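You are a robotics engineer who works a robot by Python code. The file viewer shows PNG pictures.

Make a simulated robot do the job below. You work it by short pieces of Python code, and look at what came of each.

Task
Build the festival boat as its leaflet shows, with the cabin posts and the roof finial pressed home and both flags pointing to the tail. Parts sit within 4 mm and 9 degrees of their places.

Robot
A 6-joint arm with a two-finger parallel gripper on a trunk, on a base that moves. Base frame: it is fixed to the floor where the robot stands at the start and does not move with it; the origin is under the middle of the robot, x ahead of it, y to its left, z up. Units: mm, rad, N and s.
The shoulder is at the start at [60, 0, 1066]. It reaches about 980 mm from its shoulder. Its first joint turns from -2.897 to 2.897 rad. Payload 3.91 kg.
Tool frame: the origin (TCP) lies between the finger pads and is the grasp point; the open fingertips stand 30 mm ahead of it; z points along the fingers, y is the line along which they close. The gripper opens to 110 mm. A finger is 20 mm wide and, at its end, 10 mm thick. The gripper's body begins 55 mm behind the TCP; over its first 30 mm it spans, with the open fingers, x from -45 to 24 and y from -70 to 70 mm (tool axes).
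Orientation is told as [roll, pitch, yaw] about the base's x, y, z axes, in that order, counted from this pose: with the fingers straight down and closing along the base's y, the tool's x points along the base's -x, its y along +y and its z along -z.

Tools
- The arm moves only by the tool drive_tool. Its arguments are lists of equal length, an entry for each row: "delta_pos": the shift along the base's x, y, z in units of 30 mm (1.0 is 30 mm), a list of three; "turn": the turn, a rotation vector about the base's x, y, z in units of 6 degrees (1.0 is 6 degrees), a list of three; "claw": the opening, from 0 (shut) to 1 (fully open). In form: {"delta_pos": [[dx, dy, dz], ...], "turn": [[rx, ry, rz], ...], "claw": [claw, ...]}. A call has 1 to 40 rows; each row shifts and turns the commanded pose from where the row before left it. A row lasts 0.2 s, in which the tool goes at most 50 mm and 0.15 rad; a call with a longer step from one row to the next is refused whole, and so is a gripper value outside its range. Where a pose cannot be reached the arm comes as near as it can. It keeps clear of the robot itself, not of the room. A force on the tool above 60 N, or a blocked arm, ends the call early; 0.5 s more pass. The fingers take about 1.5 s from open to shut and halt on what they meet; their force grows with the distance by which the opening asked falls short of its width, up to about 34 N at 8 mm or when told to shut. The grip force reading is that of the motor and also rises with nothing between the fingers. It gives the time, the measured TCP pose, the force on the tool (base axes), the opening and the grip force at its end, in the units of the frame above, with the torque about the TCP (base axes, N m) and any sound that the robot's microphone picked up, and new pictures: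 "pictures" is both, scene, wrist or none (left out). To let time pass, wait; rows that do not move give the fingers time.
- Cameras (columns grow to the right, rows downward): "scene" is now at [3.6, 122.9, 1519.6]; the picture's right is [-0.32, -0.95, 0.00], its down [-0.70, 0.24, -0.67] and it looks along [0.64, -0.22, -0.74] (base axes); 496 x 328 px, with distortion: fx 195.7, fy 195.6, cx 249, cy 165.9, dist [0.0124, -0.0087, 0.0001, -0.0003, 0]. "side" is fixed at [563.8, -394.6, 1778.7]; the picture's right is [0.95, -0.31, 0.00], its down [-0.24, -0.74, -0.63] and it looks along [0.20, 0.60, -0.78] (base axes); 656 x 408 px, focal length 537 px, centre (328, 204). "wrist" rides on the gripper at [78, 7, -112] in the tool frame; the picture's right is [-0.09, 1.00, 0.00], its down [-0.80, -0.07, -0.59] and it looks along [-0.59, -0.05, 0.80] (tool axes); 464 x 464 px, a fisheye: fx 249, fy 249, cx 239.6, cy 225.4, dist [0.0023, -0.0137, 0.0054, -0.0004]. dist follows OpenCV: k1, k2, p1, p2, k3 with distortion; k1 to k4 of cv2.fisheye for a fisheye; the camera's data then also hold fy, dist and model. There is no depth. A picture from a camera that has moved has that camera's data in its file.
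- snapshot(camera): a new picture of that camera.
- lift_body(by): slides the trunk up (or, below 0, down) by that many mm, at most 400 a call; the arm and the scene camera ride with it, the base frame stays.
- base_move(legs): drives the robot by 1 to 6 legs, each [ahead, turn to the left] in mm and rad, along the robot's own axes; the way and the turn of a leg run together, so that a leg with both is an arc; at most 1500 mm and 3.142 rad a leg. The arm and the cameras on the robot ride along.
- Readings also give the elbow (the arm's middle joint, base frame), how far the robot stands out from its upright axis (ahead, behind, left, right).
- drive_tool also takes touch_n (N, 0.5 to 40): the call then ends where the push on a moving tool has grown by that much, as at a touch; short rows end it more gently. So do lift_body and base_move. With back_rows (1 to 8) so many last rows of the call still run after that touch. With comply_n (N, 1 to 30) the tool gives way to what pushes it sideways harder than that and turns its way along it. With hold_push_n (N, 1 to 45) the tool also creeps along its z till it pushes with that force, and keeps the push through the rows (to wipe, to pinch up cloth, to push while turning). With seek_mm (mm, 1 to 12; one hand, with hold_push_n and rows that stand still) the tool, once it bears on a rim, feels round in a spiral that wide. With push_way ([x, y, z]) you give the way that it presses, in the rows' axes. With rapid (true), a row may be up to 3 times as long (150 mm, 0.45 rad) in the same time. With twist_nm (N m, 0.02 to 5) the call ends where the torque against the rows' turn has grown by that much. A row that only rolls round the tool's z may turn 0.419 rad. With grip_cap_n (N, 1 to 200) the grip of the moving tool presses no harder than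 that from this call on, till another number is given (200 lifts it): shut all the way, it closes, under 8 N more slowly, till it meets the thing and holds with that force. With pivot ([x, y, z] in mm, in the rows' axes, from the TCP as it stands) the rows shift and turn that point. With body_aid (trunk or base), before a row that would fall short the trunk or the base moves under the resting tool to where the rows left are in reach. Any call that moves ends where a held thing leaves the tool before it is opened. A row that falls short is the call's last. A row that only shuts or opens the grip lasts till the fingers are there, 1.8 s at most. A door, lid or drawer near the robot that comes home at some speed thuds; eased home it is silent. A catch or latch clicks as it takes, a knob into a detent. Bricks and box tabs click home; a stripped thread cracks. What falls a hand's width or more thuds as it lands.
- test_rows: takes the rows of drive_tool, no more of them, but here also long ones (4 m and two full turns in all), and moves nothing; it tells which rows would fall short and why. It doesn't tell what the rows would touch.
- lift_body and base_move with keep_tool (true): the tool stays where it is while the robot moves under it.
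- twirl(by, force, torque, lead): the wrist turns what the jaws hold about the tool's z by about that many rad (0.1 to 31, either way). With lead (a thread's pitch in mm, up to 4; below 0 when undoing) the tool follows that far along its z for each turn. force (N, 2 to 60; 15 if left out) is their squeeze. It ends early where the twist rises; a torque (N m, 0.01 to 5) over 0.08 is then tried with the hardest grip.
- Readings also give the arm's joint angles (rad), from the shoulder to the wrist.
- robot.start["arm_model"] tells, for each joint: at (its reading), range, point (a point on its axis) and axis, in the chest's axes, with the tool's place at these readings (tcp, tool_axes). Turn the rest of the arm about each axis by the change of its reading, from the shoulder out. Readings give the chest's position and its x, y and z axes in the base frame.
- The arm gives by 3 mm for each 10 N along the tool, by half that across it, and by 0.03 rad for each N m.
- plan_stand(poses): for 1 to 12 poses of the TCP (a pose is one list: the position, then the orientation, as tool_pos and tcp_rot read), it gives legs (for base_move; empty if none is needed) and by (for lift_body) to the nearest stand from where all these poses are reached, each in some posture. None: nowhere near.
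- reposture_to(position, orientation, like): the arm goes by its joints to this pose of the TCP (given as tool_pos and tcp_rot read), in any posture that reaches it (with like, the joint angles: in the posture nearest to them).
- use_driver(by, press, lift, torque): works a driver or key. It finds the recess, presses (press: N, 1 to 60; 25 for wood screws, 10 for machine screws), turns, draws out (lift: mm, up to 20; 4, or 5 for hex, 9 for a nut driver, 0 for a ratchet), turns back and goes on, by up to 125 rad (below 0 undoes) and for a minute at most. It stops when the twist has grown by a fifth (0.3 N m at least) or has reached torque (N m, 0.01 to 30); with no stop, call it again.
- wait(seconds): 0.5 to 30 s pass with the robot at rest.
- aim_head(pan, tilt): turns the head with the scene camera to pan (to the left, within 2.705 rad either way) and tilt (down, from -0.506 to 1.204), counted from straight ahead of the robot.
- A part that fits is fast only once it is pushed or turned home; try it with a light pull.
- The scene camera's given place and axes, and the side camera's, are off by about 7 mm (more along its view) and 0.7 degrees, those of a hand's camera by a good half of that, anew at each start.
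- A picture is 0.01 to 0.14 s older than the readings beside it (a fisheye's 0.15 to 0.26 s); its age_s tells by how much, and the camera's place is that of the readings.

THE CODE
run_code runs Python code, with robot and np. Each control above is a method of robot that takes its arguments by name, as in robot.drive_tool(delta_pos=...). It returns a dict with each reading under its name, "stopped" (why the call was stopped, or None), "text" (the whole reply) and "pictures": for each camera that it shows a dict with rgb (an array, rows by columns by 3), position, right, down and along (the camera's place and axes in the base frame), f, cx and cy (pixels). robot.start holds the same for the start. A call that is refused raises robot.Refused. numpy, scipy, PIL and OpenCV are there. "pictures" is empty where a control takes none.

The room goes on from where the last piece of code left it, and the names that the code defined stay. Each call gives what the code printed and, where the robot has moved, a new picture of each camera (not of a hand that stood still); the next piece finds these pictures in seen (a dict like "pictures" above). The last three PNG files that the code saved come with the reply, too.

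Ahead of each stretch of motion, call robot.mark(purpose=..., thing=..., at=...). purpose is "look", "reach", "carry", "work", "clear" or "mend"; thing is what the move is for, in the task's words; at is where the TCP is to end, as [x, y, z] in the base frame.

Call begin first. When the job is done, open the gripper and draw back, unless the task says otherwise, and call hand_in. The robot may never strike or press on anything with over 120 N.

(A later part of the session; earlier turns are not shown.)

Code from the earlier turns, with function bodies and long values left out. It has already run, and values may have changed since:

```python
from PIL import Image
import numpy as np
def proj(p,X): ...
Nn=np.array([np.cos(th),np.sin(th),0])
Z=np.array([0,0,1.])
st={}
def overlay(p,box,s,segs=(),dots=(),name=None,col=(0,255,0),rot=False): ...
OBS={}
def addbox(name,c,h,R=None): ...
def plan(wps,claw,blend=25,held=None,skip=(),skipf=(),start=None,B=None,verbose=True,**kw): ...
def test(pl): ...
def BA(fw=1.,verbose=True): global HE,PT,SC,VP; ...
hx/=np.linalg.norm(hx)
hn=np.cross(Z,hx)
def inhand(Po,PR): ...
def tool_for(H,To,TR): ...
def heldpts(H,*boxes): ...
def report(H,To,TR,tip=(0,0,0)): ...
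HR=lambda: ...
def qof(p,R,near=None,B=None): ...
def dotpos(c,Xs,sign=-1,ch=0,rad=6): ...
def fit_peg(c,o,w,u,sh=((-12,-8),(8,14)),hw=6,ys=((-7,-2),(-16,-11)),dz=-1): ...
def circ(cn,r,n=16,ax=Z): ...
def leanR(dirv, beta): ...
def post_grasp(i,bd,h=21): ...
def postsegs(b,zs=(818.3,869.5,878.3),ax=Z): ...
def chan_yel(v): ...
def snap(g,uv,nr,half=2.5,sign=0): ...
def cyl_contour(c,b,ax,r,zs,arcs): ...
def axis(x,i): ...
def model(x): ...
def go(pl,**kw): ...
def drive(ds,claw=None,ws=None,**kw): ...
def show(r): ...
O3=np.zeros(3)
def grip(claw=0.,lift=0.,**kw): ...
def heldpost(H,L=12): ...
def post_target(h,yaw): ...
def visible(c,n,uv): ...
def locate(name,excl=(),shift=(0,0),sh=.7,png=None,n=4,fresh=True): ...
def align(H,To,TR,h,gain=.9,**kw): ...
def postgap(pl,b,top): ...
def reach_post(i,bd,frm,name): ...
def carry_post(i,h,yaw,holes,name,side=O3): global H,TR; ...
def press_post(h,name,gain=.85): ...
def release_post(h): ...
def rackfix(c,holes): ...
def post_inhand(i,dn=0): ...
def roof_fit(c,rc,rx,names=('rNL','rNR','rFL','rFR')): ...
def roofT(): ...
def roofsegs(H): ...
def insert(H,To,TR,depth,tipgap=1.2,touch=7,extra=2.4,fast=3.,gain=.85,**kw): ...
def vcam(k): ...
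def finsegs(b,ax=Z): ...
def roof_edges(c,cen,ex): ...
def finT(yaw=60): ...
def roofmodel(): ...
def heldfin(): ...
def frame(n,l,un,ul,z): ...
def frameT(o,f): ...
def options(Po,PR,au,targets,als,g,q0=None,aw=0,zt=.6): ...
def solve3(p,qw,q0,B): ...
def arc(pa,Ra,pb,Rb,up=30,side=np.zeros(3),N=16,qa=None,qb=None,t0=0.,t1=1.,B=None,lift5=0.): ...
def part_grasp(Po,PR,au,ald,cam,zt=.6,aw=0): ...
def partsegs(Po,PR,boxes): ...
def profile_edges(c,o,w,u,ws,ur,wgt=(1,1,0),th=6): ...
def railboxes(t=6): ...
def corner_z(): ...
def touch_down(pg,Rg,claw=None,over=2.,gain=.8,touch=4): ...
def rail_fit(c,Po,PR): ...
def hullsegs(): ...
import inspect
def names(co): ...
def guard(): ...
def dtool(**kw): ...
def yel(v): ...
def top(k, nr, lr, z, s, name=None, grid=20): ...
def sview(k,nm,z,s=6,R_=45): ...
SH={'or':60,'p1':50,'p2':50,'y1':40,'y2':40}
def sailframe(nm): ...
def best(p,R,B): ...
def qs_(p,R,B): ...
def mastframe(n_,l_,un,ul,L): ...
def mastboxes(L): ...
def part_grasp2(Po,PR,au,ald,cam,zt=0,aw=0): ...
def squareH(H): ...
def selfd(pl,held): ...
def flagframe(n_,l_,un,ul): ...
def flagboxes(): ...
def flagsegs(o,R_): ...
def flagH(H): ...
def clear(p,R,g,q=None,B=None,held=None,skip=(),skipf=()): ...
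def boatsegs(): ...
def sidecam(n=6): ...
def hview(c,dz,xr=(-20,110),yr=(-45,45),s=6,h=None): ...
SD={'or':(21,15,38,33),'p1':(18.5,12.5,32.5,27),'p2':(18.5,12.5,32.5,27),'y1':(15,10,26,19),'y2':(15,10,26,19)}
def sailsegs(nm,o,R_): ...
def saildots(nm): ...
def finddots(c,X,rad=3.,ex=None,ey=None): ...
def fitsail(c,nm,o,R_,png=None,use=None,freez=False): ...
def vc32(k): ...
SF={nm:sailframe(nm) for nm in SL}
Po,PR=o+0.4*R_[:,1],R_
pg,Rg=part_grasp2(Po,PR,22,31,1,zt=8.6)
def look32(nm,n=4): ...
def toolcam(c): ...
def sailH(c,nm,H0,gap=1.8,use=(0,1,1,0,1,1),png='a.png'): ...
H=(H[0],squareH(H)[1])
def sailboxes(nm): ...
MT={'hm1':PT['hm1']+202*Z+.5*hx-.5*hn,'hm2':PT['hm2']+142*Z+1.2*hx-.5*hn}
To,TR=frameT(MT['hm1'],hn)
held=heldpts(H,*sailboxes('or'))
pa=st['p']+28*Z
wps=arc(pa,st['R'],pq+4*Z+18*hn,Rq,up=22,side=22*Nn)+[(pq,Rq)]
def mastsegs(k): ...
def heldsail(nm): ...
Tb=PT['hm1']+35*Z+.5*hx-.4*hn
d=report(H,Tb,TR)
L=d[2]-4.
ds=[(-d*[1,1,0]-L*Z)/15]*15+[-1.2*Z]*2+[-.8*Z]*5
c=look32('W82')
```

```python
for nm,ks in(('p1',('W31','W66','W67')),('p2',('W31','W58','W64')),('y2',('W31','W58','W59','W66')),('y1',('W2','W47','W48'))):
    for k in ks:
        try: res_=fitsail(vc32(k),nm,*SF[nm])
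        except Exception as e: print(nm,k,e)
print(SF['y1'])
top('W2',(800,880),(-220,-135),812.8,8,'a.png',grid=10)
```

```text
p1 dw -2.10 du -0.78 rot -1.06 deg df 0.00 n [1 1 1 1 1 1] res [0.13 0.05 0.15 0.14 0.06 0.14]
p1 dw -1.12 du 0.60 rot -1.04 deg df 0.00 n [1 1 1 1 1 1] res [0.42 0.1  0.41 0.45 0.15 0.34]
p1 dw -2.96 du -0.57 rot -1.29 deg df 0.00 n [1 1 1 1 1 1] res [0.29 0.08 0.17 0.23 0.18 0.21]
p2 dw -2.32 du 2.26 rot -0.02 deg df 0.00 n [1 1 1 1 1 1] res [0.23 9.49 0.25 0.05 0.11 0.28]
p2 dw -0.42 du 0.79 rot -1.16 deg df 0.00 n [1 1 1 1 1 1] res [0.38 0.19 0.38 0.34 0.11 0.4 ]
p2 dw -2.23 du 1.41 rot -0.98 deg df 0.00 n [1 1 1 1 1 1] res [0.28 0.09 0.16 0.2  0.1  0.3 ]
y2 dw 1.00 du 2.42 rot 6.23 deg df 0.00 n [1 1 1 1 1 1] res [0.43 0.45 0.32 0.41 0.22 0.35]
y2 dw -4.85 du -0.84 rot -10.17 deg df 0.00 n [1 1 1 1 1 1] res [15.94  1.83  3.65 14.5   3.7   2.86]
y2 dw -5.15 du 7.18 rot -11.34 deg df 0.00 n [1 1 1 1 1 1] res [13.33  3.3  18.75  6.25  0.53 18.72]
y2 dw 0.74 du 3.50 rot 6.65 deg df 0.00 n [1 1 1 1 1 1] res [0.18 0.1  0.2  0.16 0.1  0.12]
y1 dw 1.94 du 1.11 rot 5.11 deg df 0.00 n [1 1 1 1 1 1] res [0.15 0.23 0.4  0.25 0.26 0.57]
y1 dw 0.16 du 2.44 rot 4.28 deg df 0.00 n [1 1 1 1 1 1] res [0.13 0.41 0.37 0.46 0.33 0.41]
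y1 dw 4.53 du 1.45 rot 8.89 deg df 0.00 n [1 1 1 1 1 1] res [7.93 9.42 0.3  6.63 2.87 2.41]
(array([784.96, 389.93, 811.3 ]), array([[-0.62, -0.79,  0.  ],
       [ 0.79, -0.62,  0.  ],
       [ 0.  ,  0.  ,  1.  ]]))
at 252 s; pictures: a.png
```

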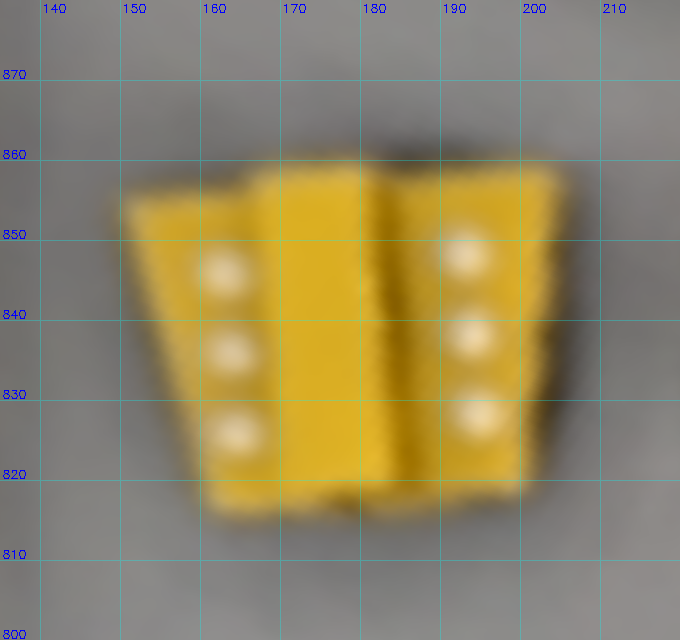

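```python
SF['p1']=fitsail(vc32('W31'),'p1',*SF['p1']); SF['p2']=fitsail(vc32('W64'),'p2',*SF['p2']); SF['y2']=fitsail(vc32('W66'),'y2',*SF['y2']); SF['y1']=fitsail(vc32('W2'),'y1',*SF['y1'])
for nm in('p1','p2','y1','y2'):
    o_,R_=SF[nm]; addbox(nm,o_+SH[nm]/2*R_[:,1],(SD[nm][2],SH[nm]/2,7),R_)
addbox('s_or',PT['hm1']+65*Z,(38,2,30),np.c_[hx,hn,Z])
AU={'p':20,'y':17}
def plan_to_sail(nm,ald=31,up=12,back=26,side=O3,**kw):
    global Po,PR,pg,Rg,pa,wps
    Po,PR=SF[nm]; pg,Rg=part_grasp2(Po,PR,AU[nm[0]],ald,1,zt=8.5)
    ps,Rs_=st['p'].copy(),st['R'].copy(); pa=ps-back*Rs_[:,2]+6*Nn
    wps=arc(pa,Rs_,pg+18*Z,Rg,up=up,t0=.12,side=side,**kw)
    pl=plan(wps,.21,start=(ps,Rs_,st['q'],.21)); print(pl['clear'][:8]); return pl
def go_to_sail(nm,prev,thing,view):
    global c,Po,PR
    robot.mark(purpose='clear',thing=prev,at=pa.tolist())
    drive([O3],[0.21])
    robot.mark(purpose='reach',thing=thing,at=pg.tolist())
    pl=plan(wps,.21,verbose=False); assert pl['clear'][0][0]>2.5 and pl['margin']>.03, (pl['clear'][:3],pl['margin'])
    go(pl); c=look32(view)
    o,R_=fitsail(c,nm,Po,PR,'a.png'); fitsail(c,nm,Po,PR,freez=True); return o,R_
pl=plan_to_sail('p1',up=30); test(pl); print(pl['qs'][::3])
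```

```text
p1 dw -2.10 du -0.78 rot -1.06 deg df 0.00 n [1 1 1 1 1 1] res [0.13 0.05 0.15 0.14 0.06 0.14]
p2 dw -2.23 du 1.41 rot -0.98 deg df 0.00 n [1 1 1 1 1 1] res [0.28 0.09 0.16 0.2  0.1  0.3 ]
y2 dw 0.74 du 3.50 rot 6.65 deg df 0.00 n [1 1 1 1 1 1] res [0.18 0.1  0.2  0.16 0.1  0.12]
y1 dw 1.94 du 1.11 rot 5.11 deg df 0.00 n [1 1 1 1 1 1] res [0.15 0.23 0.4  0.25 0.26 0.57]
rows 18 joint margin 0.36 min|q5| 0.27 q end [-0.06  0.87  1.56  0.77  0.27 -1.08] clear [(7.0, ('fing', 'mast1'), 1), (7.2, ('fing', 's_or'), 1), (13.0, ('fing', 'p1'), 18), (23.1, ('fing', 'cabin'), 1)]
[(7.0, ('fing', 'mast1'), 1), (7.2, ('fing', 's_or'), 1), (13.0, ('fing', 'p1'), 18), (23.1, ('fing', 'cabin'), 1), (23.3, ('fing', 'rack'), 18), (25.7, ('fing', 'rail2'), 1), (27.3, ('fing', 'table'), 18), (37.0, ('fing', 'flag1'), 15)]
every row is in reach
[[ 0.12  0.81  1.79 -0.07  1.58 -0.04]
 [ 0.08  0.83  1.62 -0.06  1.65 -0.05]
 [ 0.08  0.76  1.59  0.07  1.43 -0.21]
 [ 0.08  0.71  1.61  0.24  1.16 -0.42]
 [ 0.05  0.72  1.63  0.44  0.82 -0.67]
 [-0.02  0.81  1.6   0.67  0.44 -0.95]
 [-0.06  0.87  1.56  0.77  0.27 -1.08]]
at 252 s; pictures: scene, wrist, side
```

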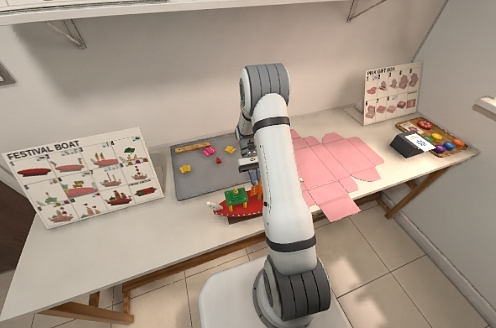

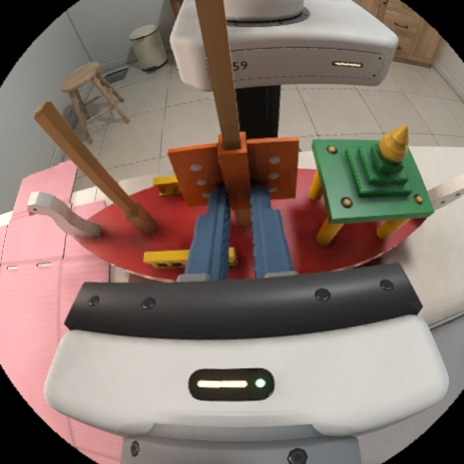

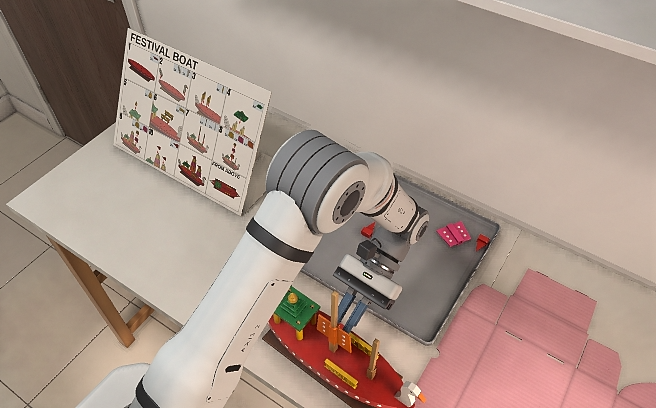

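```python
o,R_=go_to_sail('p1','orange sail','pink sail','W83')
```

```text
stop:  | t 252.9 nl [ 581.79 -439.3   913.85] F(nlz) [ 0.54  0.21 -0.2 ] M [0.01, -0.02, -0.01] open 22.6 grip 0.1 q [ 0.12  0.81  1.78 -0.07  1.58 -0.04]
    mean force: [-0.19, -0.1, 0.31]
stop:  | t 257.0 nl [ 918.83 -310.51  861.07] F(nlz) [-0.32  0.89 -0.4 ] M [0.02, -0.01, 0.01] open 22.6 grip 0.0 q [-0.06  0.87  1.56  0.78  0.27 -1.09]
   off target nlz [ 0.15  0.4  -0.59] deg 0.21
p1 dw 1.43 du 0.41 rot -0.15 deg df 0.00 n [1 1 1 1 1 1] res [ 0.26  0.27  0.46  0.62 11.07  0.26]
p1 dw 1.37 du -0.78 rot -0.16 deg df -1.01 n [1 1 1 1 1 1] res [ 0.09  0.08  0.18  0.45 11.13  0.25]
at 257 s; pictures: scene, wrist, side, a.png
```

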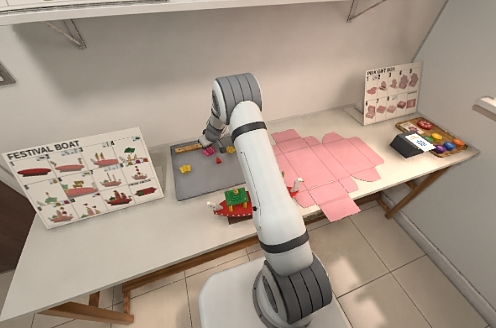

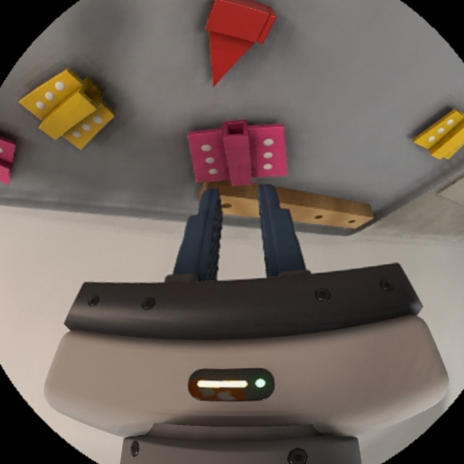

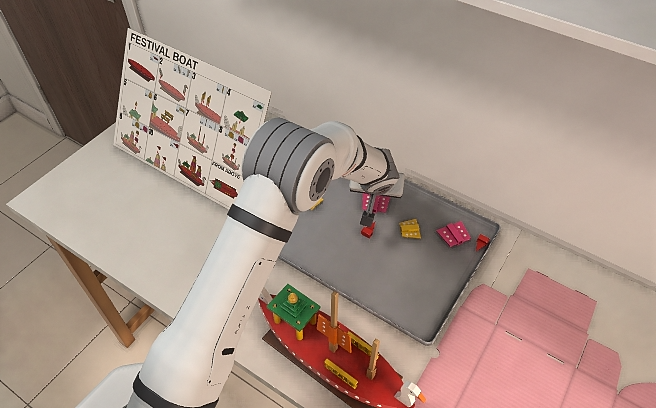

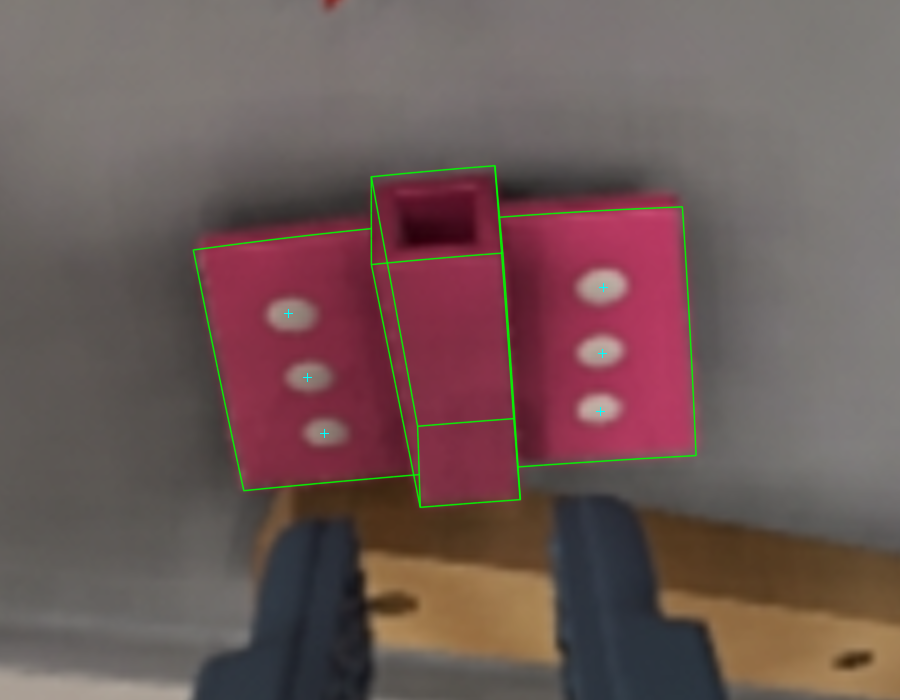

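```python
src=inspect.getsource(finddots).replace("k=lab[np.unravel_index(np.argmax(m),m.shape)]","ii_,jj_=np.nonzero(mk); t_i=np.argmin((ii_-r_)**2+(jj_-r_)**2); k=lab[ii_[t_i],jj_[t_i]]")
exec(src)
def down_on_sail(nm,o,R_,view,ald=31):
    global c,Po,PR,pg,Rg
    Po,PR=o,R_; pg,Rg=part_grasp2(Po,PR,AU[nm[0]],ald,1,zt=8.2)
    touch_down(pg,Rg,over=2.0,touch=3); c=look32(view)
    return fitsail(c,nm,Po,PR,'a.png',use=(0,1,1,0,1,1))
o,R_=fitsail(c,'p1',Po,PR)
o,R_=down_on_sail('p1',o,R_,'W84')
```

```text
p1 dw 1.59 du 0.59 rot 0.18 deg df 0.00 n [1 1 1 1 1 1] res [0.15 0.22 0.59 0.45 0.28 0.2 ]
stop: stopped in row 10: the force on the tool changed by as much  | t 259.7 nl [ 918.2  -310.21  843.12] F(nlz) [-1.19  0.43  1.3 ] M [0.02, 0.02, 0.02] open 22.6 grip 0.1 q [-0.06  0.9   1.56  0.86  0.25 -1.17]
   vs plan [ 0.66 -0.44 -0.25] corner z 812.24
p1 dw -0.89 du 0.13 rot 0.00 deg df 0.00 n [0 1 1 0 1 1] res [0.25 0.24 0.42 0.3 ]
at 260 s; pictures: scene, wrist, side, a.png
```

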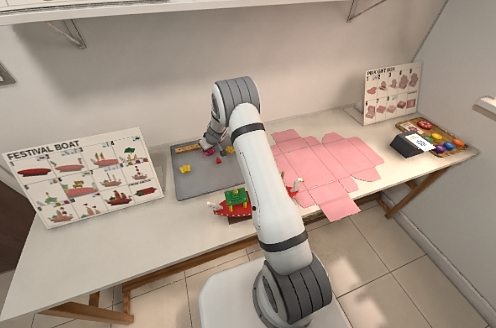

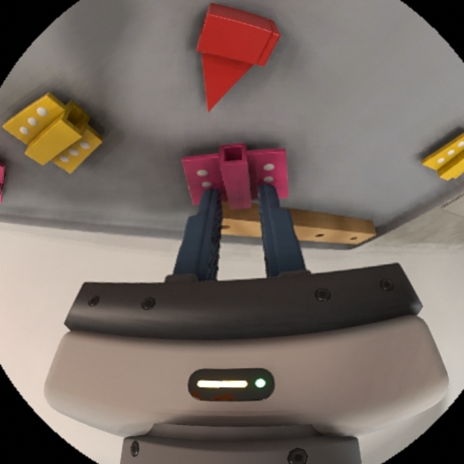

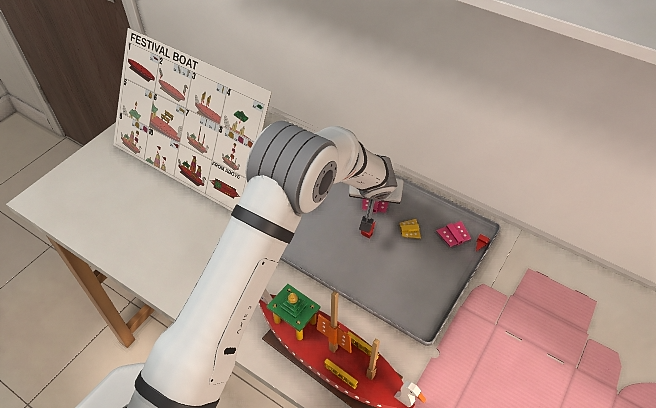

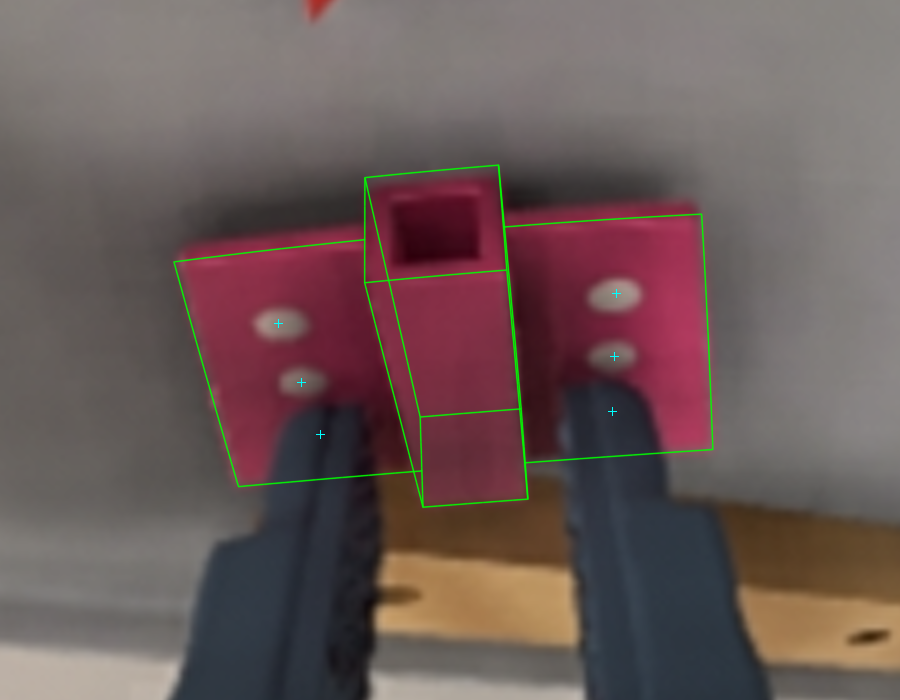

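```python
def grip_sail(nm,o,R_,view):
    global H,c
    grip(0.,0.4,pictures='wrist'); c=look32(view)
    assert 11.5<st['open']<14, st['open']
    H=sailH(c,nm,inhand(o,R_),png=None); H=(H[0],squareH(H)[1]); OBS.pop(nm,None)
def plan_carry(nm,k,up=22,side=22,gap=10,**kw):
    global To,TR,held
    To,TR=frameT(MT[k],hn); pq,Rq=tool_for(H,To+gap*Z,TR); held=heldpts(H,*sailboxes(nm)); pa=st['p']+28*Z
    wps=arc(pa,st['R'],pq+4*Z+18*hn,Rq,up=up,side=side*Nn if np.isscalar(side) else side,**kw)+[(pq,Rq)]
    pl=plan(wps,0.,held=held,blend=14); print(pl['clear'][:8],selfd(pl,held)); return pl
def look_tip(nm,k,view):
    global c
    c=look32(view); report(H,To,TR)
    a=overlay(c,(205,185,275,255),9,heldsail(nm)+mastsegs(k)); b=overlay(c,(205,185,275,255),9)
    Image.fromarray(np.hstack([a,b])).save('a.png')
    sd=sidecam(8); q=proj(sd,MT[k])[0].astype(int); box=(q[0]-30,q[1]-40,q[0]+30,q[1]+30)
    Image.fromarray(np.hstack([overlay(sd,box,9,heldsail(nm)+mastsegs(k)),overlay(sd,box,9)])).save('b.png')
    fitsail(toolcam(c),nm,*H,use=(0,1,1,0,1,1))
grip_sail('p1',o,R_,'W85')
pl=plan_carry('p1','hm1')
assert pl['clear'][0][0]>4 and pl['margin']>.03
robot.mark(purpose='carry',thing='pink sail',at=tool_for(H,PT['hm1']+95*Z,TR)[0].tolist())
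r=go(pl); look_tip('p1','hm1','W86')
```

```text
stop:  | t 260.4 nl [ 918.27 -310.23  843.15] F(nlz) [-0.31  0.25  1.6 ] M [0.02, 0.01, 0.02] open 12.5 grip 34.1 q [-0.06  0.9   1.56  0.86  0.25 -1.17]
p1 dw 0.03 du -1.18 rot 0.05 deg df 0.00 n [0 1 1 0 1 1] res [0.55 0.4  0.53 0.37]
p1 dw 0.12 du 0.23 rot 0.07 deg df 1.01 n [0 1 1 0 1 1] res [0.27 0.22 0.25 0.17]
apex u 20.50
rows 18 joint margin 0.07 min|q5| 0.25 q end [ 0.11  0.51  1.74 -0.07  1.92 -0.06] clear [(4.1, ('held', 'rack'), 1), (8.1, ('held', 'table'), 1), (10.0, ('held', 'mast1'), 18), (15.5, ('fing', 'mast1'), 18)]
[(4.1, ('held', 'rack'), 1), (8.1, ('held', 'table'), 1), (10.0, ('held', 'mast1'), 18), (15.5, ('fing', 'mast1'), 18), (16.7, ('fing', 'rack'), 1), (17.2, ('fing', 'table'), 1), (28.8, ('held', 'flag1'), 2), (52.9, ('held', 'y2'), 3)] 177.0
stop:  | t 264.5 nl [ 581.47 -437.66 1089.46] F(nlz) [ 0.11 -0.34  0.2 ] M [0.01, 0.0, 0.01] open 12.5 grip 34.3 q [ 0.11  0.5   1.74 -0.07  1.92 -0.06]
   off target nlz [-0.2   1.26  0.39] deg 0.04
tip - target (along, across, up): -1.09 -0.76 10.55  tilt deg about (along, across, up): -0.06 -0.03 -0.00
p1 dw -0.04 du -0.21 rot 0.00 deg df 0.00 n [0 1 1 0 1 1] res [1.08 0.57 1.2  0.54]
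at 264 s; pictures: scene, wrist, side, a.png, b.png
```

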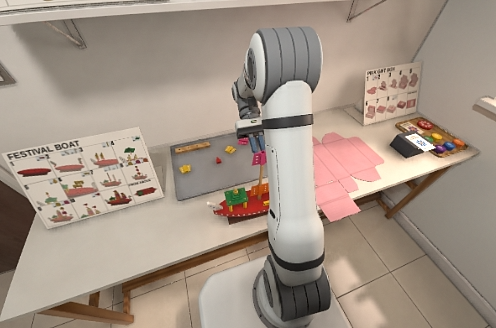

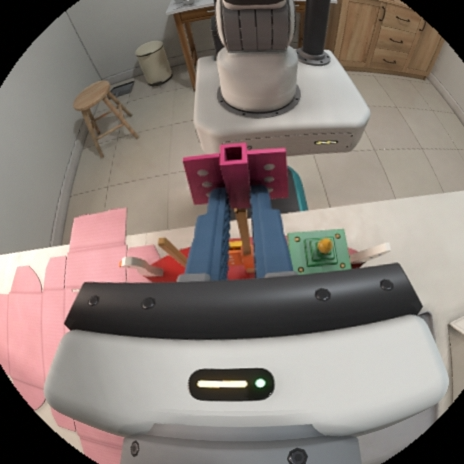

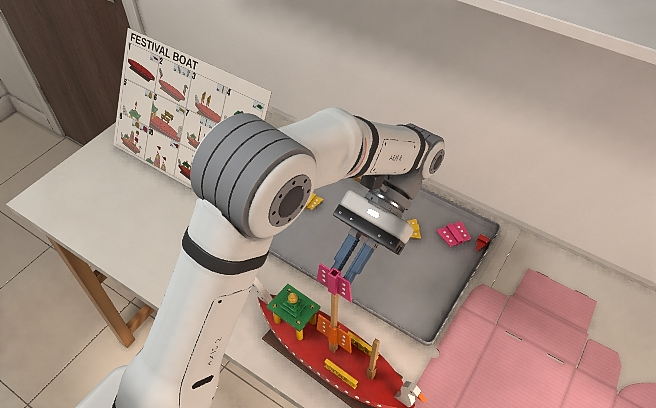

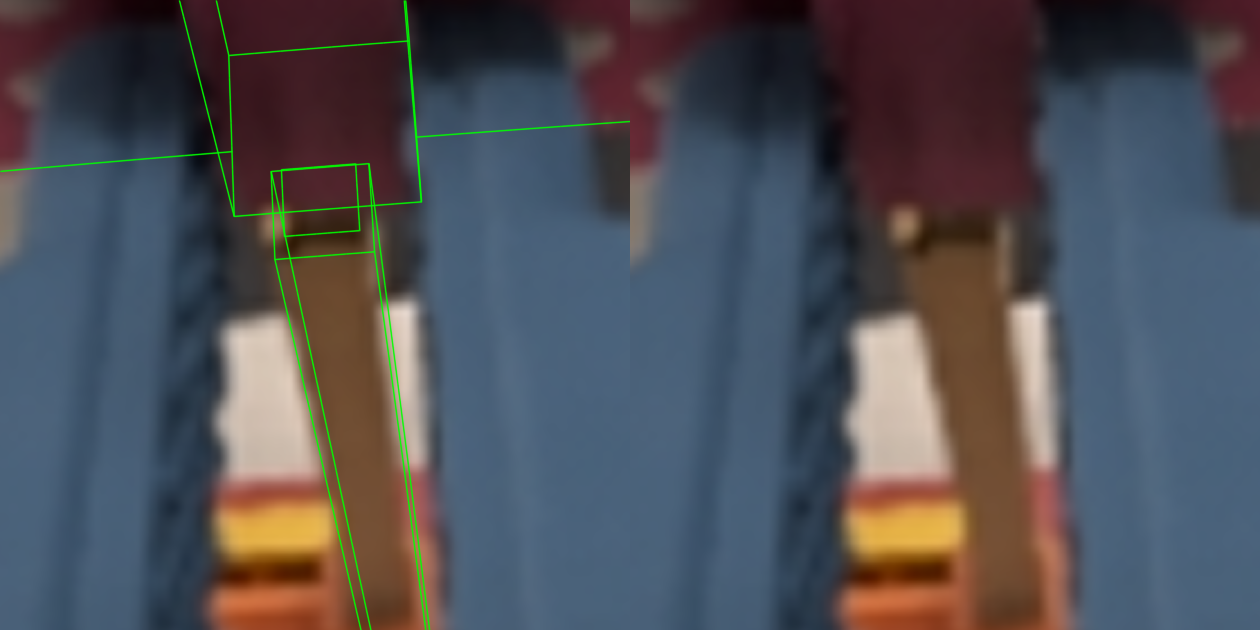

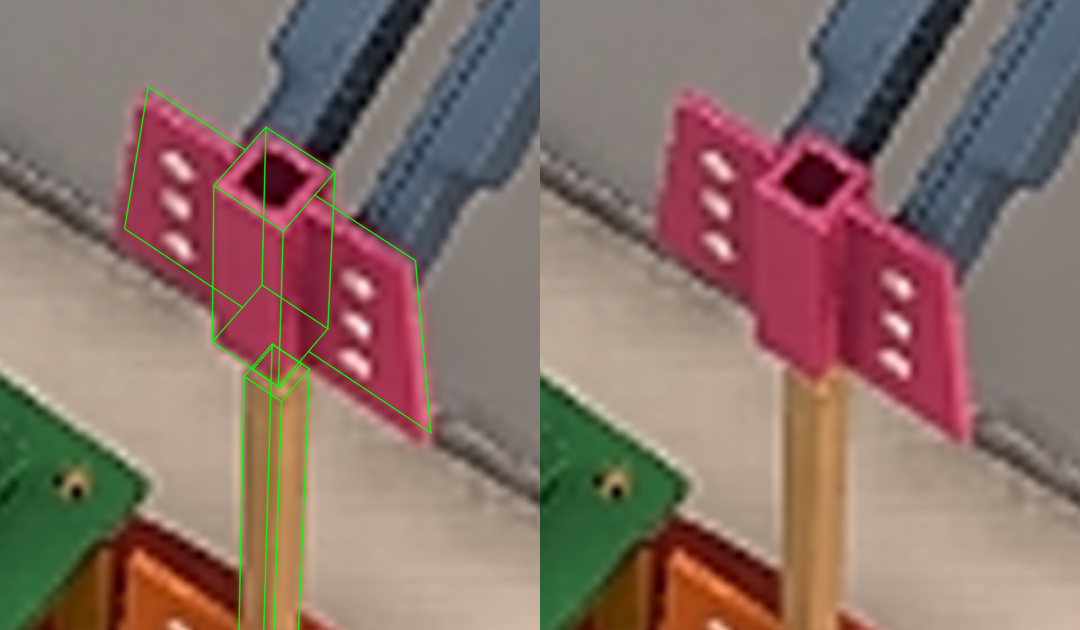

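```python
def thread(k,corr,hseat,base=O3,touch=5.,gain=.9,extra=2.4):
    d=report(H,To,TR); g=d[2]; L=(MT[k]-PT[k])[2]-hseat
    ds=[corr*gain/3-(g-1.5)/3*Z]*3+[-1.3*Z]*4; rest=L-3.7
    if rest>8:
        n=int(np.ceil((rest-3)/10)); ds+=[(base-(rest-3)*Z)/n]*n+[-1.2*Z]; rest=1.8
    n=int(np.ceil((rest+extra)/.9)); ds+=[-(rest+extra)/n*Z]*n
    r=drive(ds,touch_n=touch,pictures='wrist'); print('rows',len(ds),'above seat %.2f'%(report(H,To,TR)[2]+L)); return r
r=thread('hm1',1.2*hx+1.7*hn,95,base=-.5*hn)
c=look32('W87'); overlay(c,(140,60,340,290),4,heldsail('p1')+mastsegs('hm1')+boatsegs(),name='a.png')
```

```text
tip - target (along, across, up): -1.09 -0.76 10.55  tilt deg about (along, across, up): -0.06 -0.03 -0.00
stop: stopped in row 24: the force on the tool changed by as much  | t 271.8 nl [ 583.27 -439.29  971.69] F(nlz) [-0.21 -0.6   1.7 ] M [-0.01, 0.04, -0.02] open 12.5 grip 34.2 q [ 0.12  0.7   1.79 -0.07  1.68 -0.05]
tip - target (along, across, up): 0.30 1.54 -107.29  tilt deg about (along, across, up): -0.16 -0.00 0.04
rows 24 above seat -0.29
at 272 s; pictures: scene, wrist, side, a.png
```

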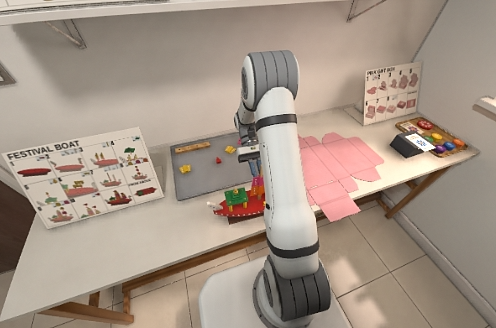

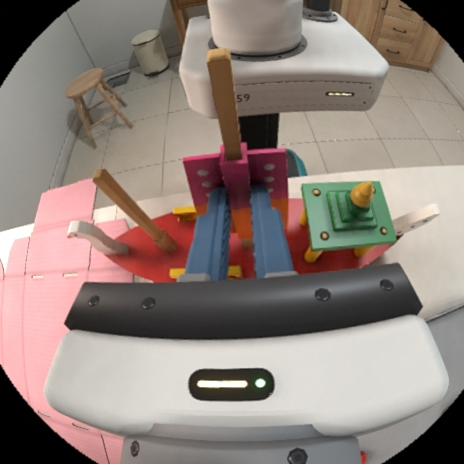

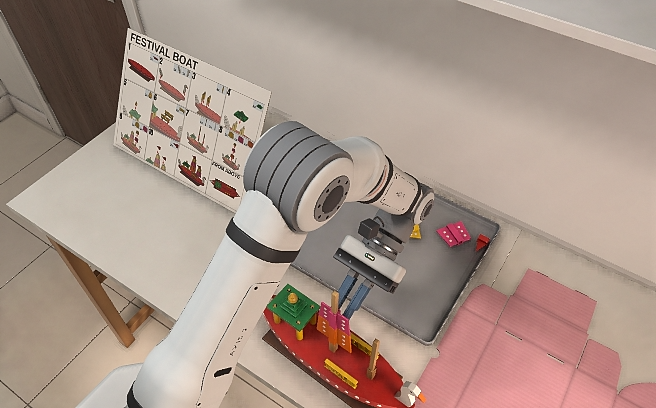

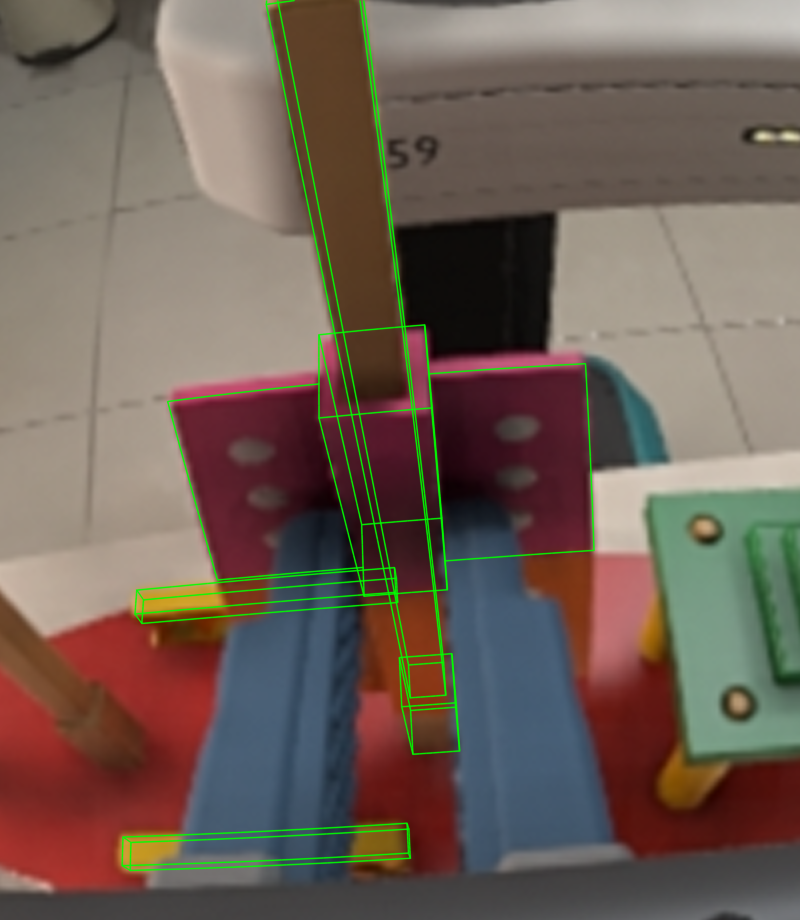

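```python
addbox('s_p1',PT['hm1']+120*Z,(32.5,2,25),np.c_[hx,hn,Z])
MT['hm1']=MT['hm1']+1.0*hn
pl=plan_to_sail('y1',up=20); test(pl); print(pl['qs'][::3])
o,R_=go_to_sail('y1','pink sail','yellow sail','W88')
```

```text
rows 20 joint margin 0.26 min|q5| 0.15 q end [-0.38  0.77  1.79 -1.21  0.15  1.44] clear [(9.0, ('fing', 'mast1'), 1), (9.2, ('fing', 's_p1'), 1), (13.0, ('fing', 'y1'), 20), (19.7, ('fing', 's_or'), 1)]
[(9.0, ('fing', 'mast1'), 1), (9.2, ('fing', 's_p1'), 1), (13.0, ('fing', 'y1'), 20), (19.7, ('fing', 's_or'), 1), (27.3, ('fing', 'table'), 20), (34.4, ('fing', 'rimL'), 20), (40.8, ('body', 'leaflet'), 20), (49.7, ('fing', 'cabin'), 1)]
every row is in reach
[[ 0.11  0.7   1.79 -0.07  1.68 -0.05]
 [ 0.03  0.75  1.62 -0.07  1.75 -0.04]
 [-0.12  0.69  1.65 -0.22  1.53  0.16]
 [-0.26  0.64  1.72 -0.41  1.27  0.4 ]
 [-0.37  0.62  1.81 -0.63  0.95  0.69]
 [-0.41  0.66  1.85 -0.9   0.57  1.04]
 [-0.39  0.74  1.82 -1.14  0.22  1.35]]
stop:  | t 272.6 nl [ 583.3  -438.69  971.86] F(nlz) [ 0.6  -0.85 -0.2 ] M [0.0, 0.01, 0.02] open 22.8 grip 0.1 q [ 0.12  0.7   1.79 -0.07  1.68 -0.05]
    mean force: [0.01, 0.12, 0.61]
stop:  | t 277.1 nl [ 831.83 -180.14  861.73] F(nlz) [-0.71 -0.58  0.8 ] M [0.01, -0.01, 0.02] open 22.8 grip 0.0 q [-0.38  0.77  1.8  -1.26  0.14  1.49]
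   off target nlz [-1.27 -0.95  0.06] deg 0.29
y1 dw 0.13 du 0.11 rot -0.59 deg df 0.00 n [1 1 1 1 1 1] res [0.35 0.28 0.28 0.08 0.28 0.32]
y1 dw 0.06 du -1.11 rot -0.61 deg df -0.98 n [1 1 1 1 1 1] res [0.22 0.06 0.07 0.22 0.07 0.07]
at 277 s; pictures: scene, wrist, side, a.png
```

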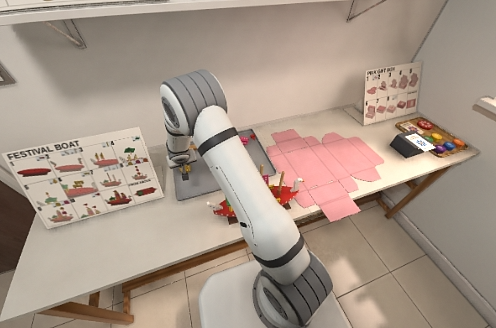

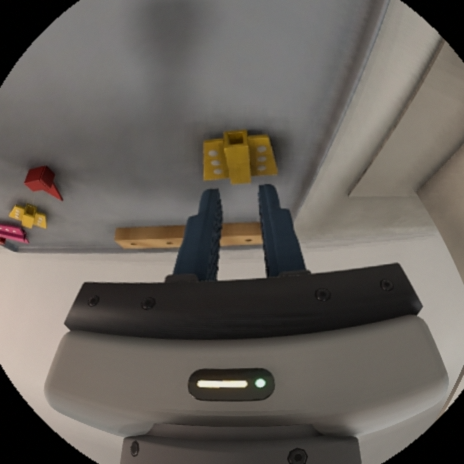

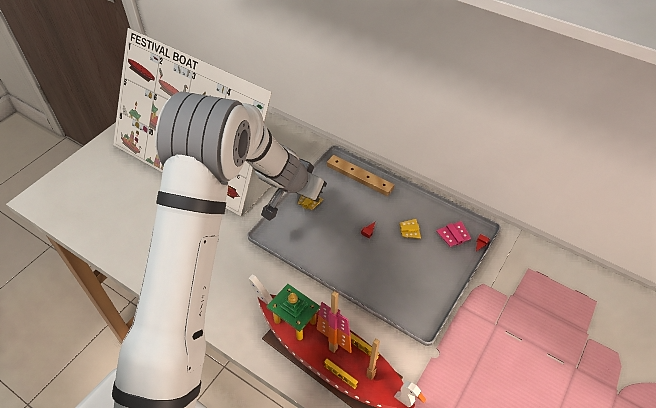

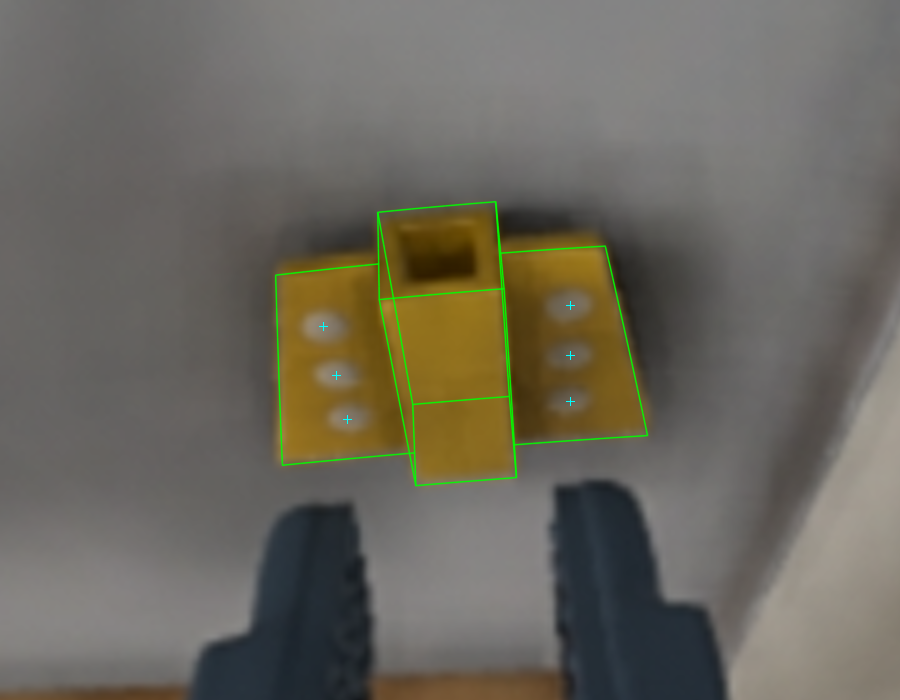

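```python
o,R_=down_on_sail('y1',o-.4*R_[:,1],R_,'W89')
```

```text
stop: stopped in row 10: the force on the tool changed by as much  | t 279.7 nl [ 833.91 -179.73  843.29] F(nlz) [-0.18 -0.88  0.8 ] M [0.01, 0.02, 0.01] open 22.8 grip 0.1 q [-0.38  0.81  1.78 -1.35  0.14  1.59]
   vs plan [ 0.55 -0.93 -0.07] corner z 812.40
y1 dw -0.51 du -0.70 rot 0.05 deg df 0.00 n [0 1 1 0 1 1] res [0.15 0.1  0.5  0.22]
at 280 s; pictures: scene, wrist, side, a.png
```

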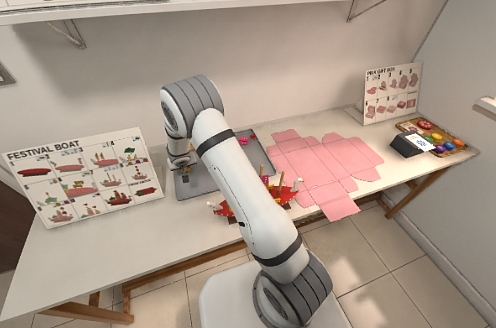

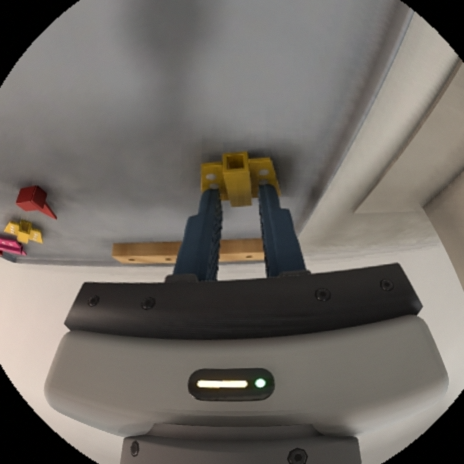

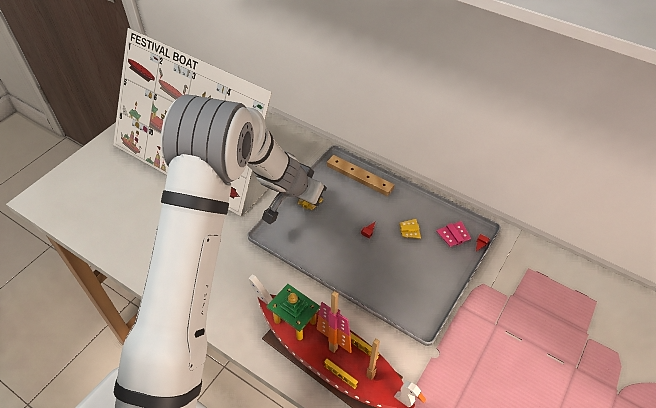

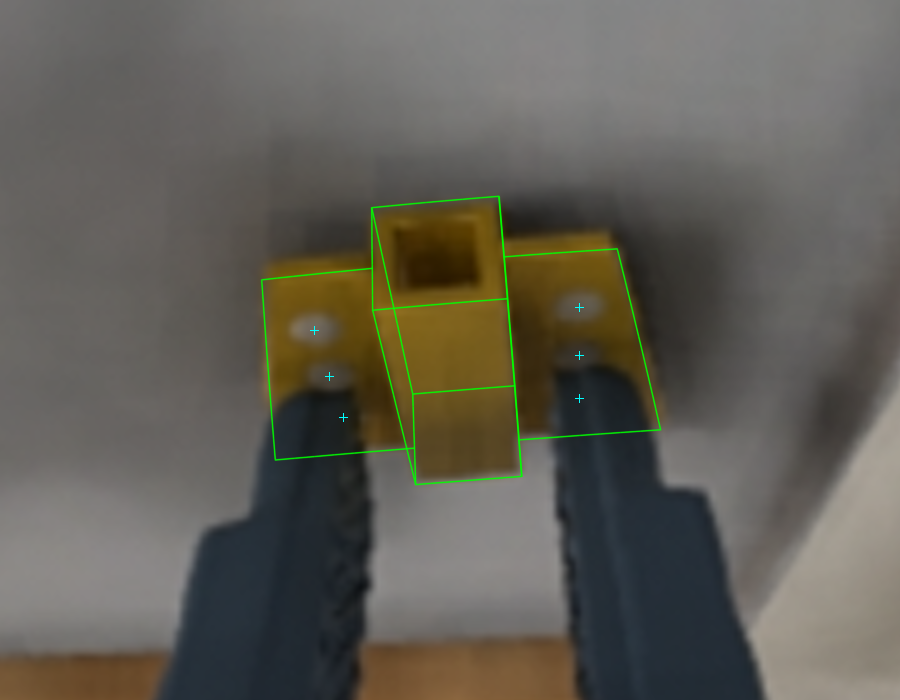

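```python
grip_sail('y1',o,R_,'W90')
pl=plan_carry('y1','hm1',up=26,side=16); print(pl['qs'][::3])
assert pl['clear'][0][0]>4 and pl['margin']>.03
robot.mark(purpose='carry',thing='yellow sail',at=tool_for(H,PT['hm1']+145*Z,TR)[0].tolist())
r=go(pl); look_tip('y1','hm1','W91')
```

```text
stop:  | t 280.7 nl [ 833.55 -178.84  845.03] F(nlz) [0.47 0.27 0.5 ] M [-0.04, -0.01, 0.02] open 13.0 grip 34.0 q [-0.38  0.81  1.78 -1.34  0.14  1.58]
y1 dw 0.02 du -0.67 rot 0.17 deg df 0.00 n [0 1 1 0 1 1] res [0.93 0.52 1.55 0.47]
y1 dw 0.36 du 2.95 rot 0.30 deg df 2.49 n [0 1 1 0 1 1] res [0.31 0.24 0.65 0.45]
apex u 18.32
rows 21 joint margin 0.06 min|q5| 0.14 q end [ 0.11  0.51  1.74 -0.07  1.92 -0.06] clear [(5.8, ('held', 'table'), 1), (10.0, ('held', 'mast1'), 21), (14.0, ('fing', 'mast1'), 21), (14.9, ('fing', 'table'), 1)]
[(5.8, ('held', 'table'), 1), (10.0, ('held', 'mast1'), 21), (14.0, ('fing', 'mast1'), 21), (14.9, ('fing', 'table'), 1), (25.2, ('held', 'rimL'), 1), (35.6, ('fing', 'rimL'), 1), (42.2, ('body', 'leaflet'), 3), (65.2, ('held', 's_p1'), 17)] 184.0
[[-0.38  0.8   1.78 -1.33  0.14  1.57]
 [-0.38  0.74  1.8  -1.03  0.19  1.25]
 [-0.39  0.57  1.84 -0.78  0.64  0.92]
 [-0.33  0.49  1.78 -0.55  1.07  0.6 ]
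 [-0.21  0.48  1.71 -0.37  1.41  0.35]
 [-0.07  0.5   1.67 -0.22  1.68  0.14]
 [ 0.07  0.53  1.66 -0.1   1.9  -0.02]
 [ 0.11  0.51  1.74 -0.07  1.92 -0.06]]
stop:  | t 285.4 nl [ 581.61 -440.25 1085.35] F(nlz) [-0.52  0.79  0.2 ] M [0.03, -0.02, 0.03] open 13.0 grip 34.1 q [ 0.12  0.51  1.74 -0.07  1.92 -0.06]
   off target nlz [-1.1  -1.28 -1.34] deg 0.16
tip - target (along, across, up): 1.34 -0.90 9.11  tilt deg about (along, across, up): 0.11 -0.11 -0.01
y1 dw -1.49 du -0.37 rot 0.11 deg df 0.00 n [0 1 1 0 1 1] res [14.1  11.92  3.56  3.04]
at 285 s; pictures: scene, wrist, side, a.png, b.png
```

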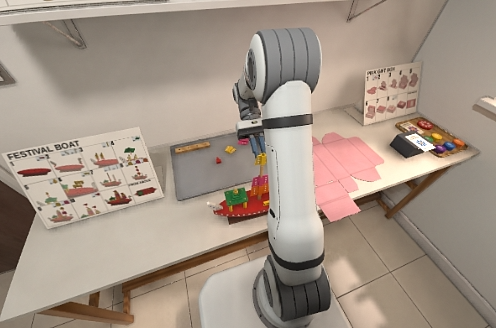

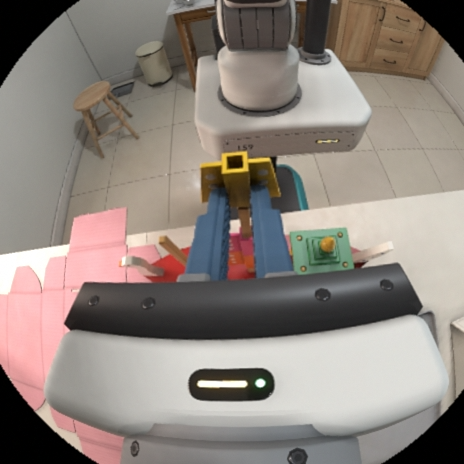

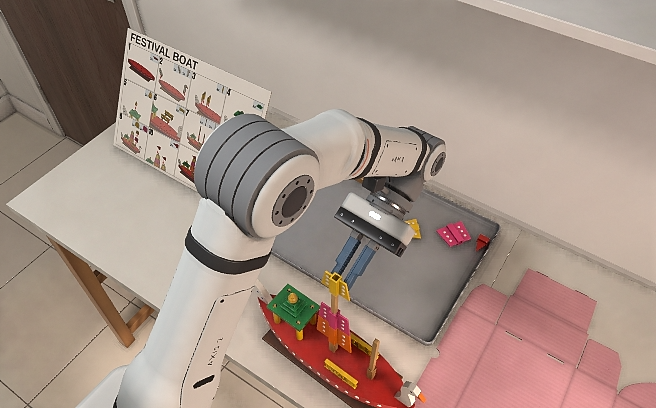

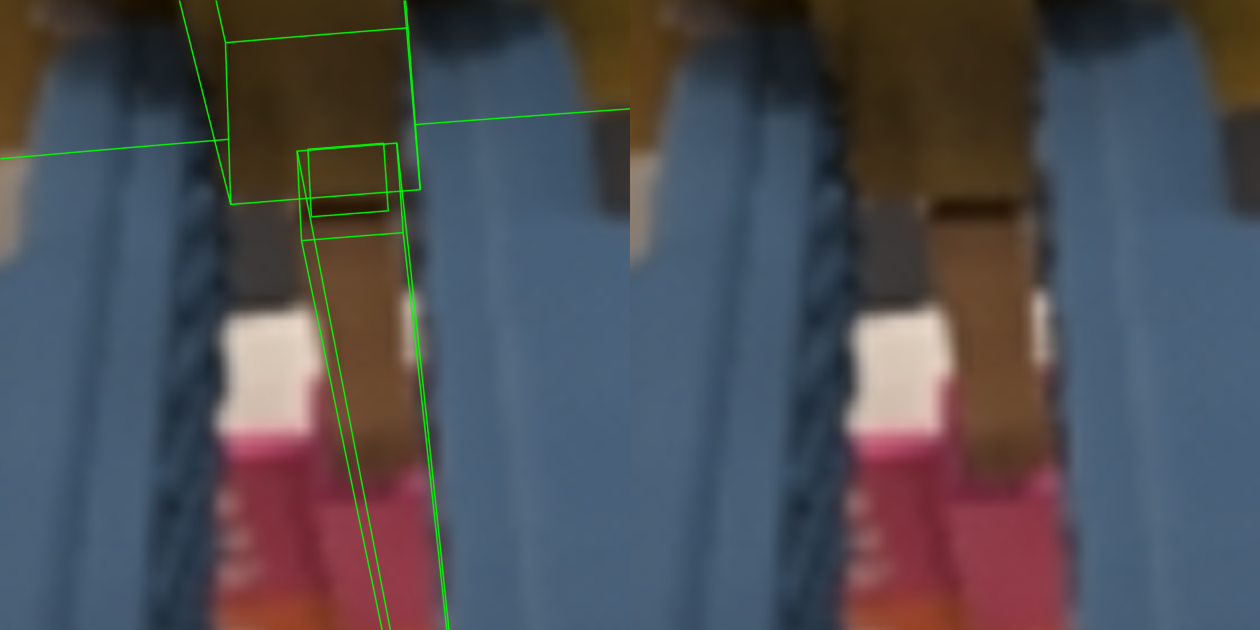

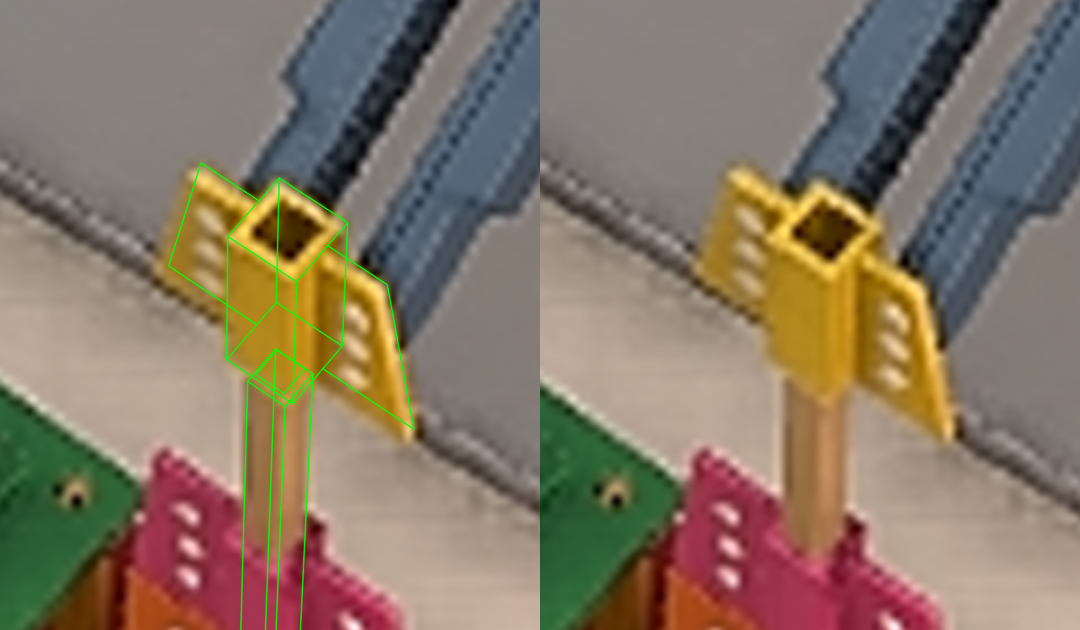

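```python
r=thread('hm1',-1.1*hx+1.4*hn,145,base=-.2*hn)
c=look32('W92'); overlay(c,(140,80,340,290),4,heldsail('y1')+mastsegs('hm1')+mastsegs('hm2'),name='a.png')
```

```text
tip - target (along, across, up): 1.34 -0.90 9.11  tilt deg about (along, across, up): 0.11 -0.11 -0.01
stop: stopped in row 6: the force on the tool changed by as much a | t 287.0 nl [ 583.91 -438.12 1077.53] F(nlz) [-0.29  0.61 -0.2 ] M [-0.03, 0.02, 0.01] open 13.0 grip 34.5 q [ 0.11  0.53  1.74 -0.07  1.9  -0.06]
tip - target (along, across, up): -0.87 1.19 0.78  tilt deg about (along, across, up): 0.10 -0.11 0.00
rows 19 above seat 57.78
at 287 s; pictures: scene, wrist, side, a.png
```

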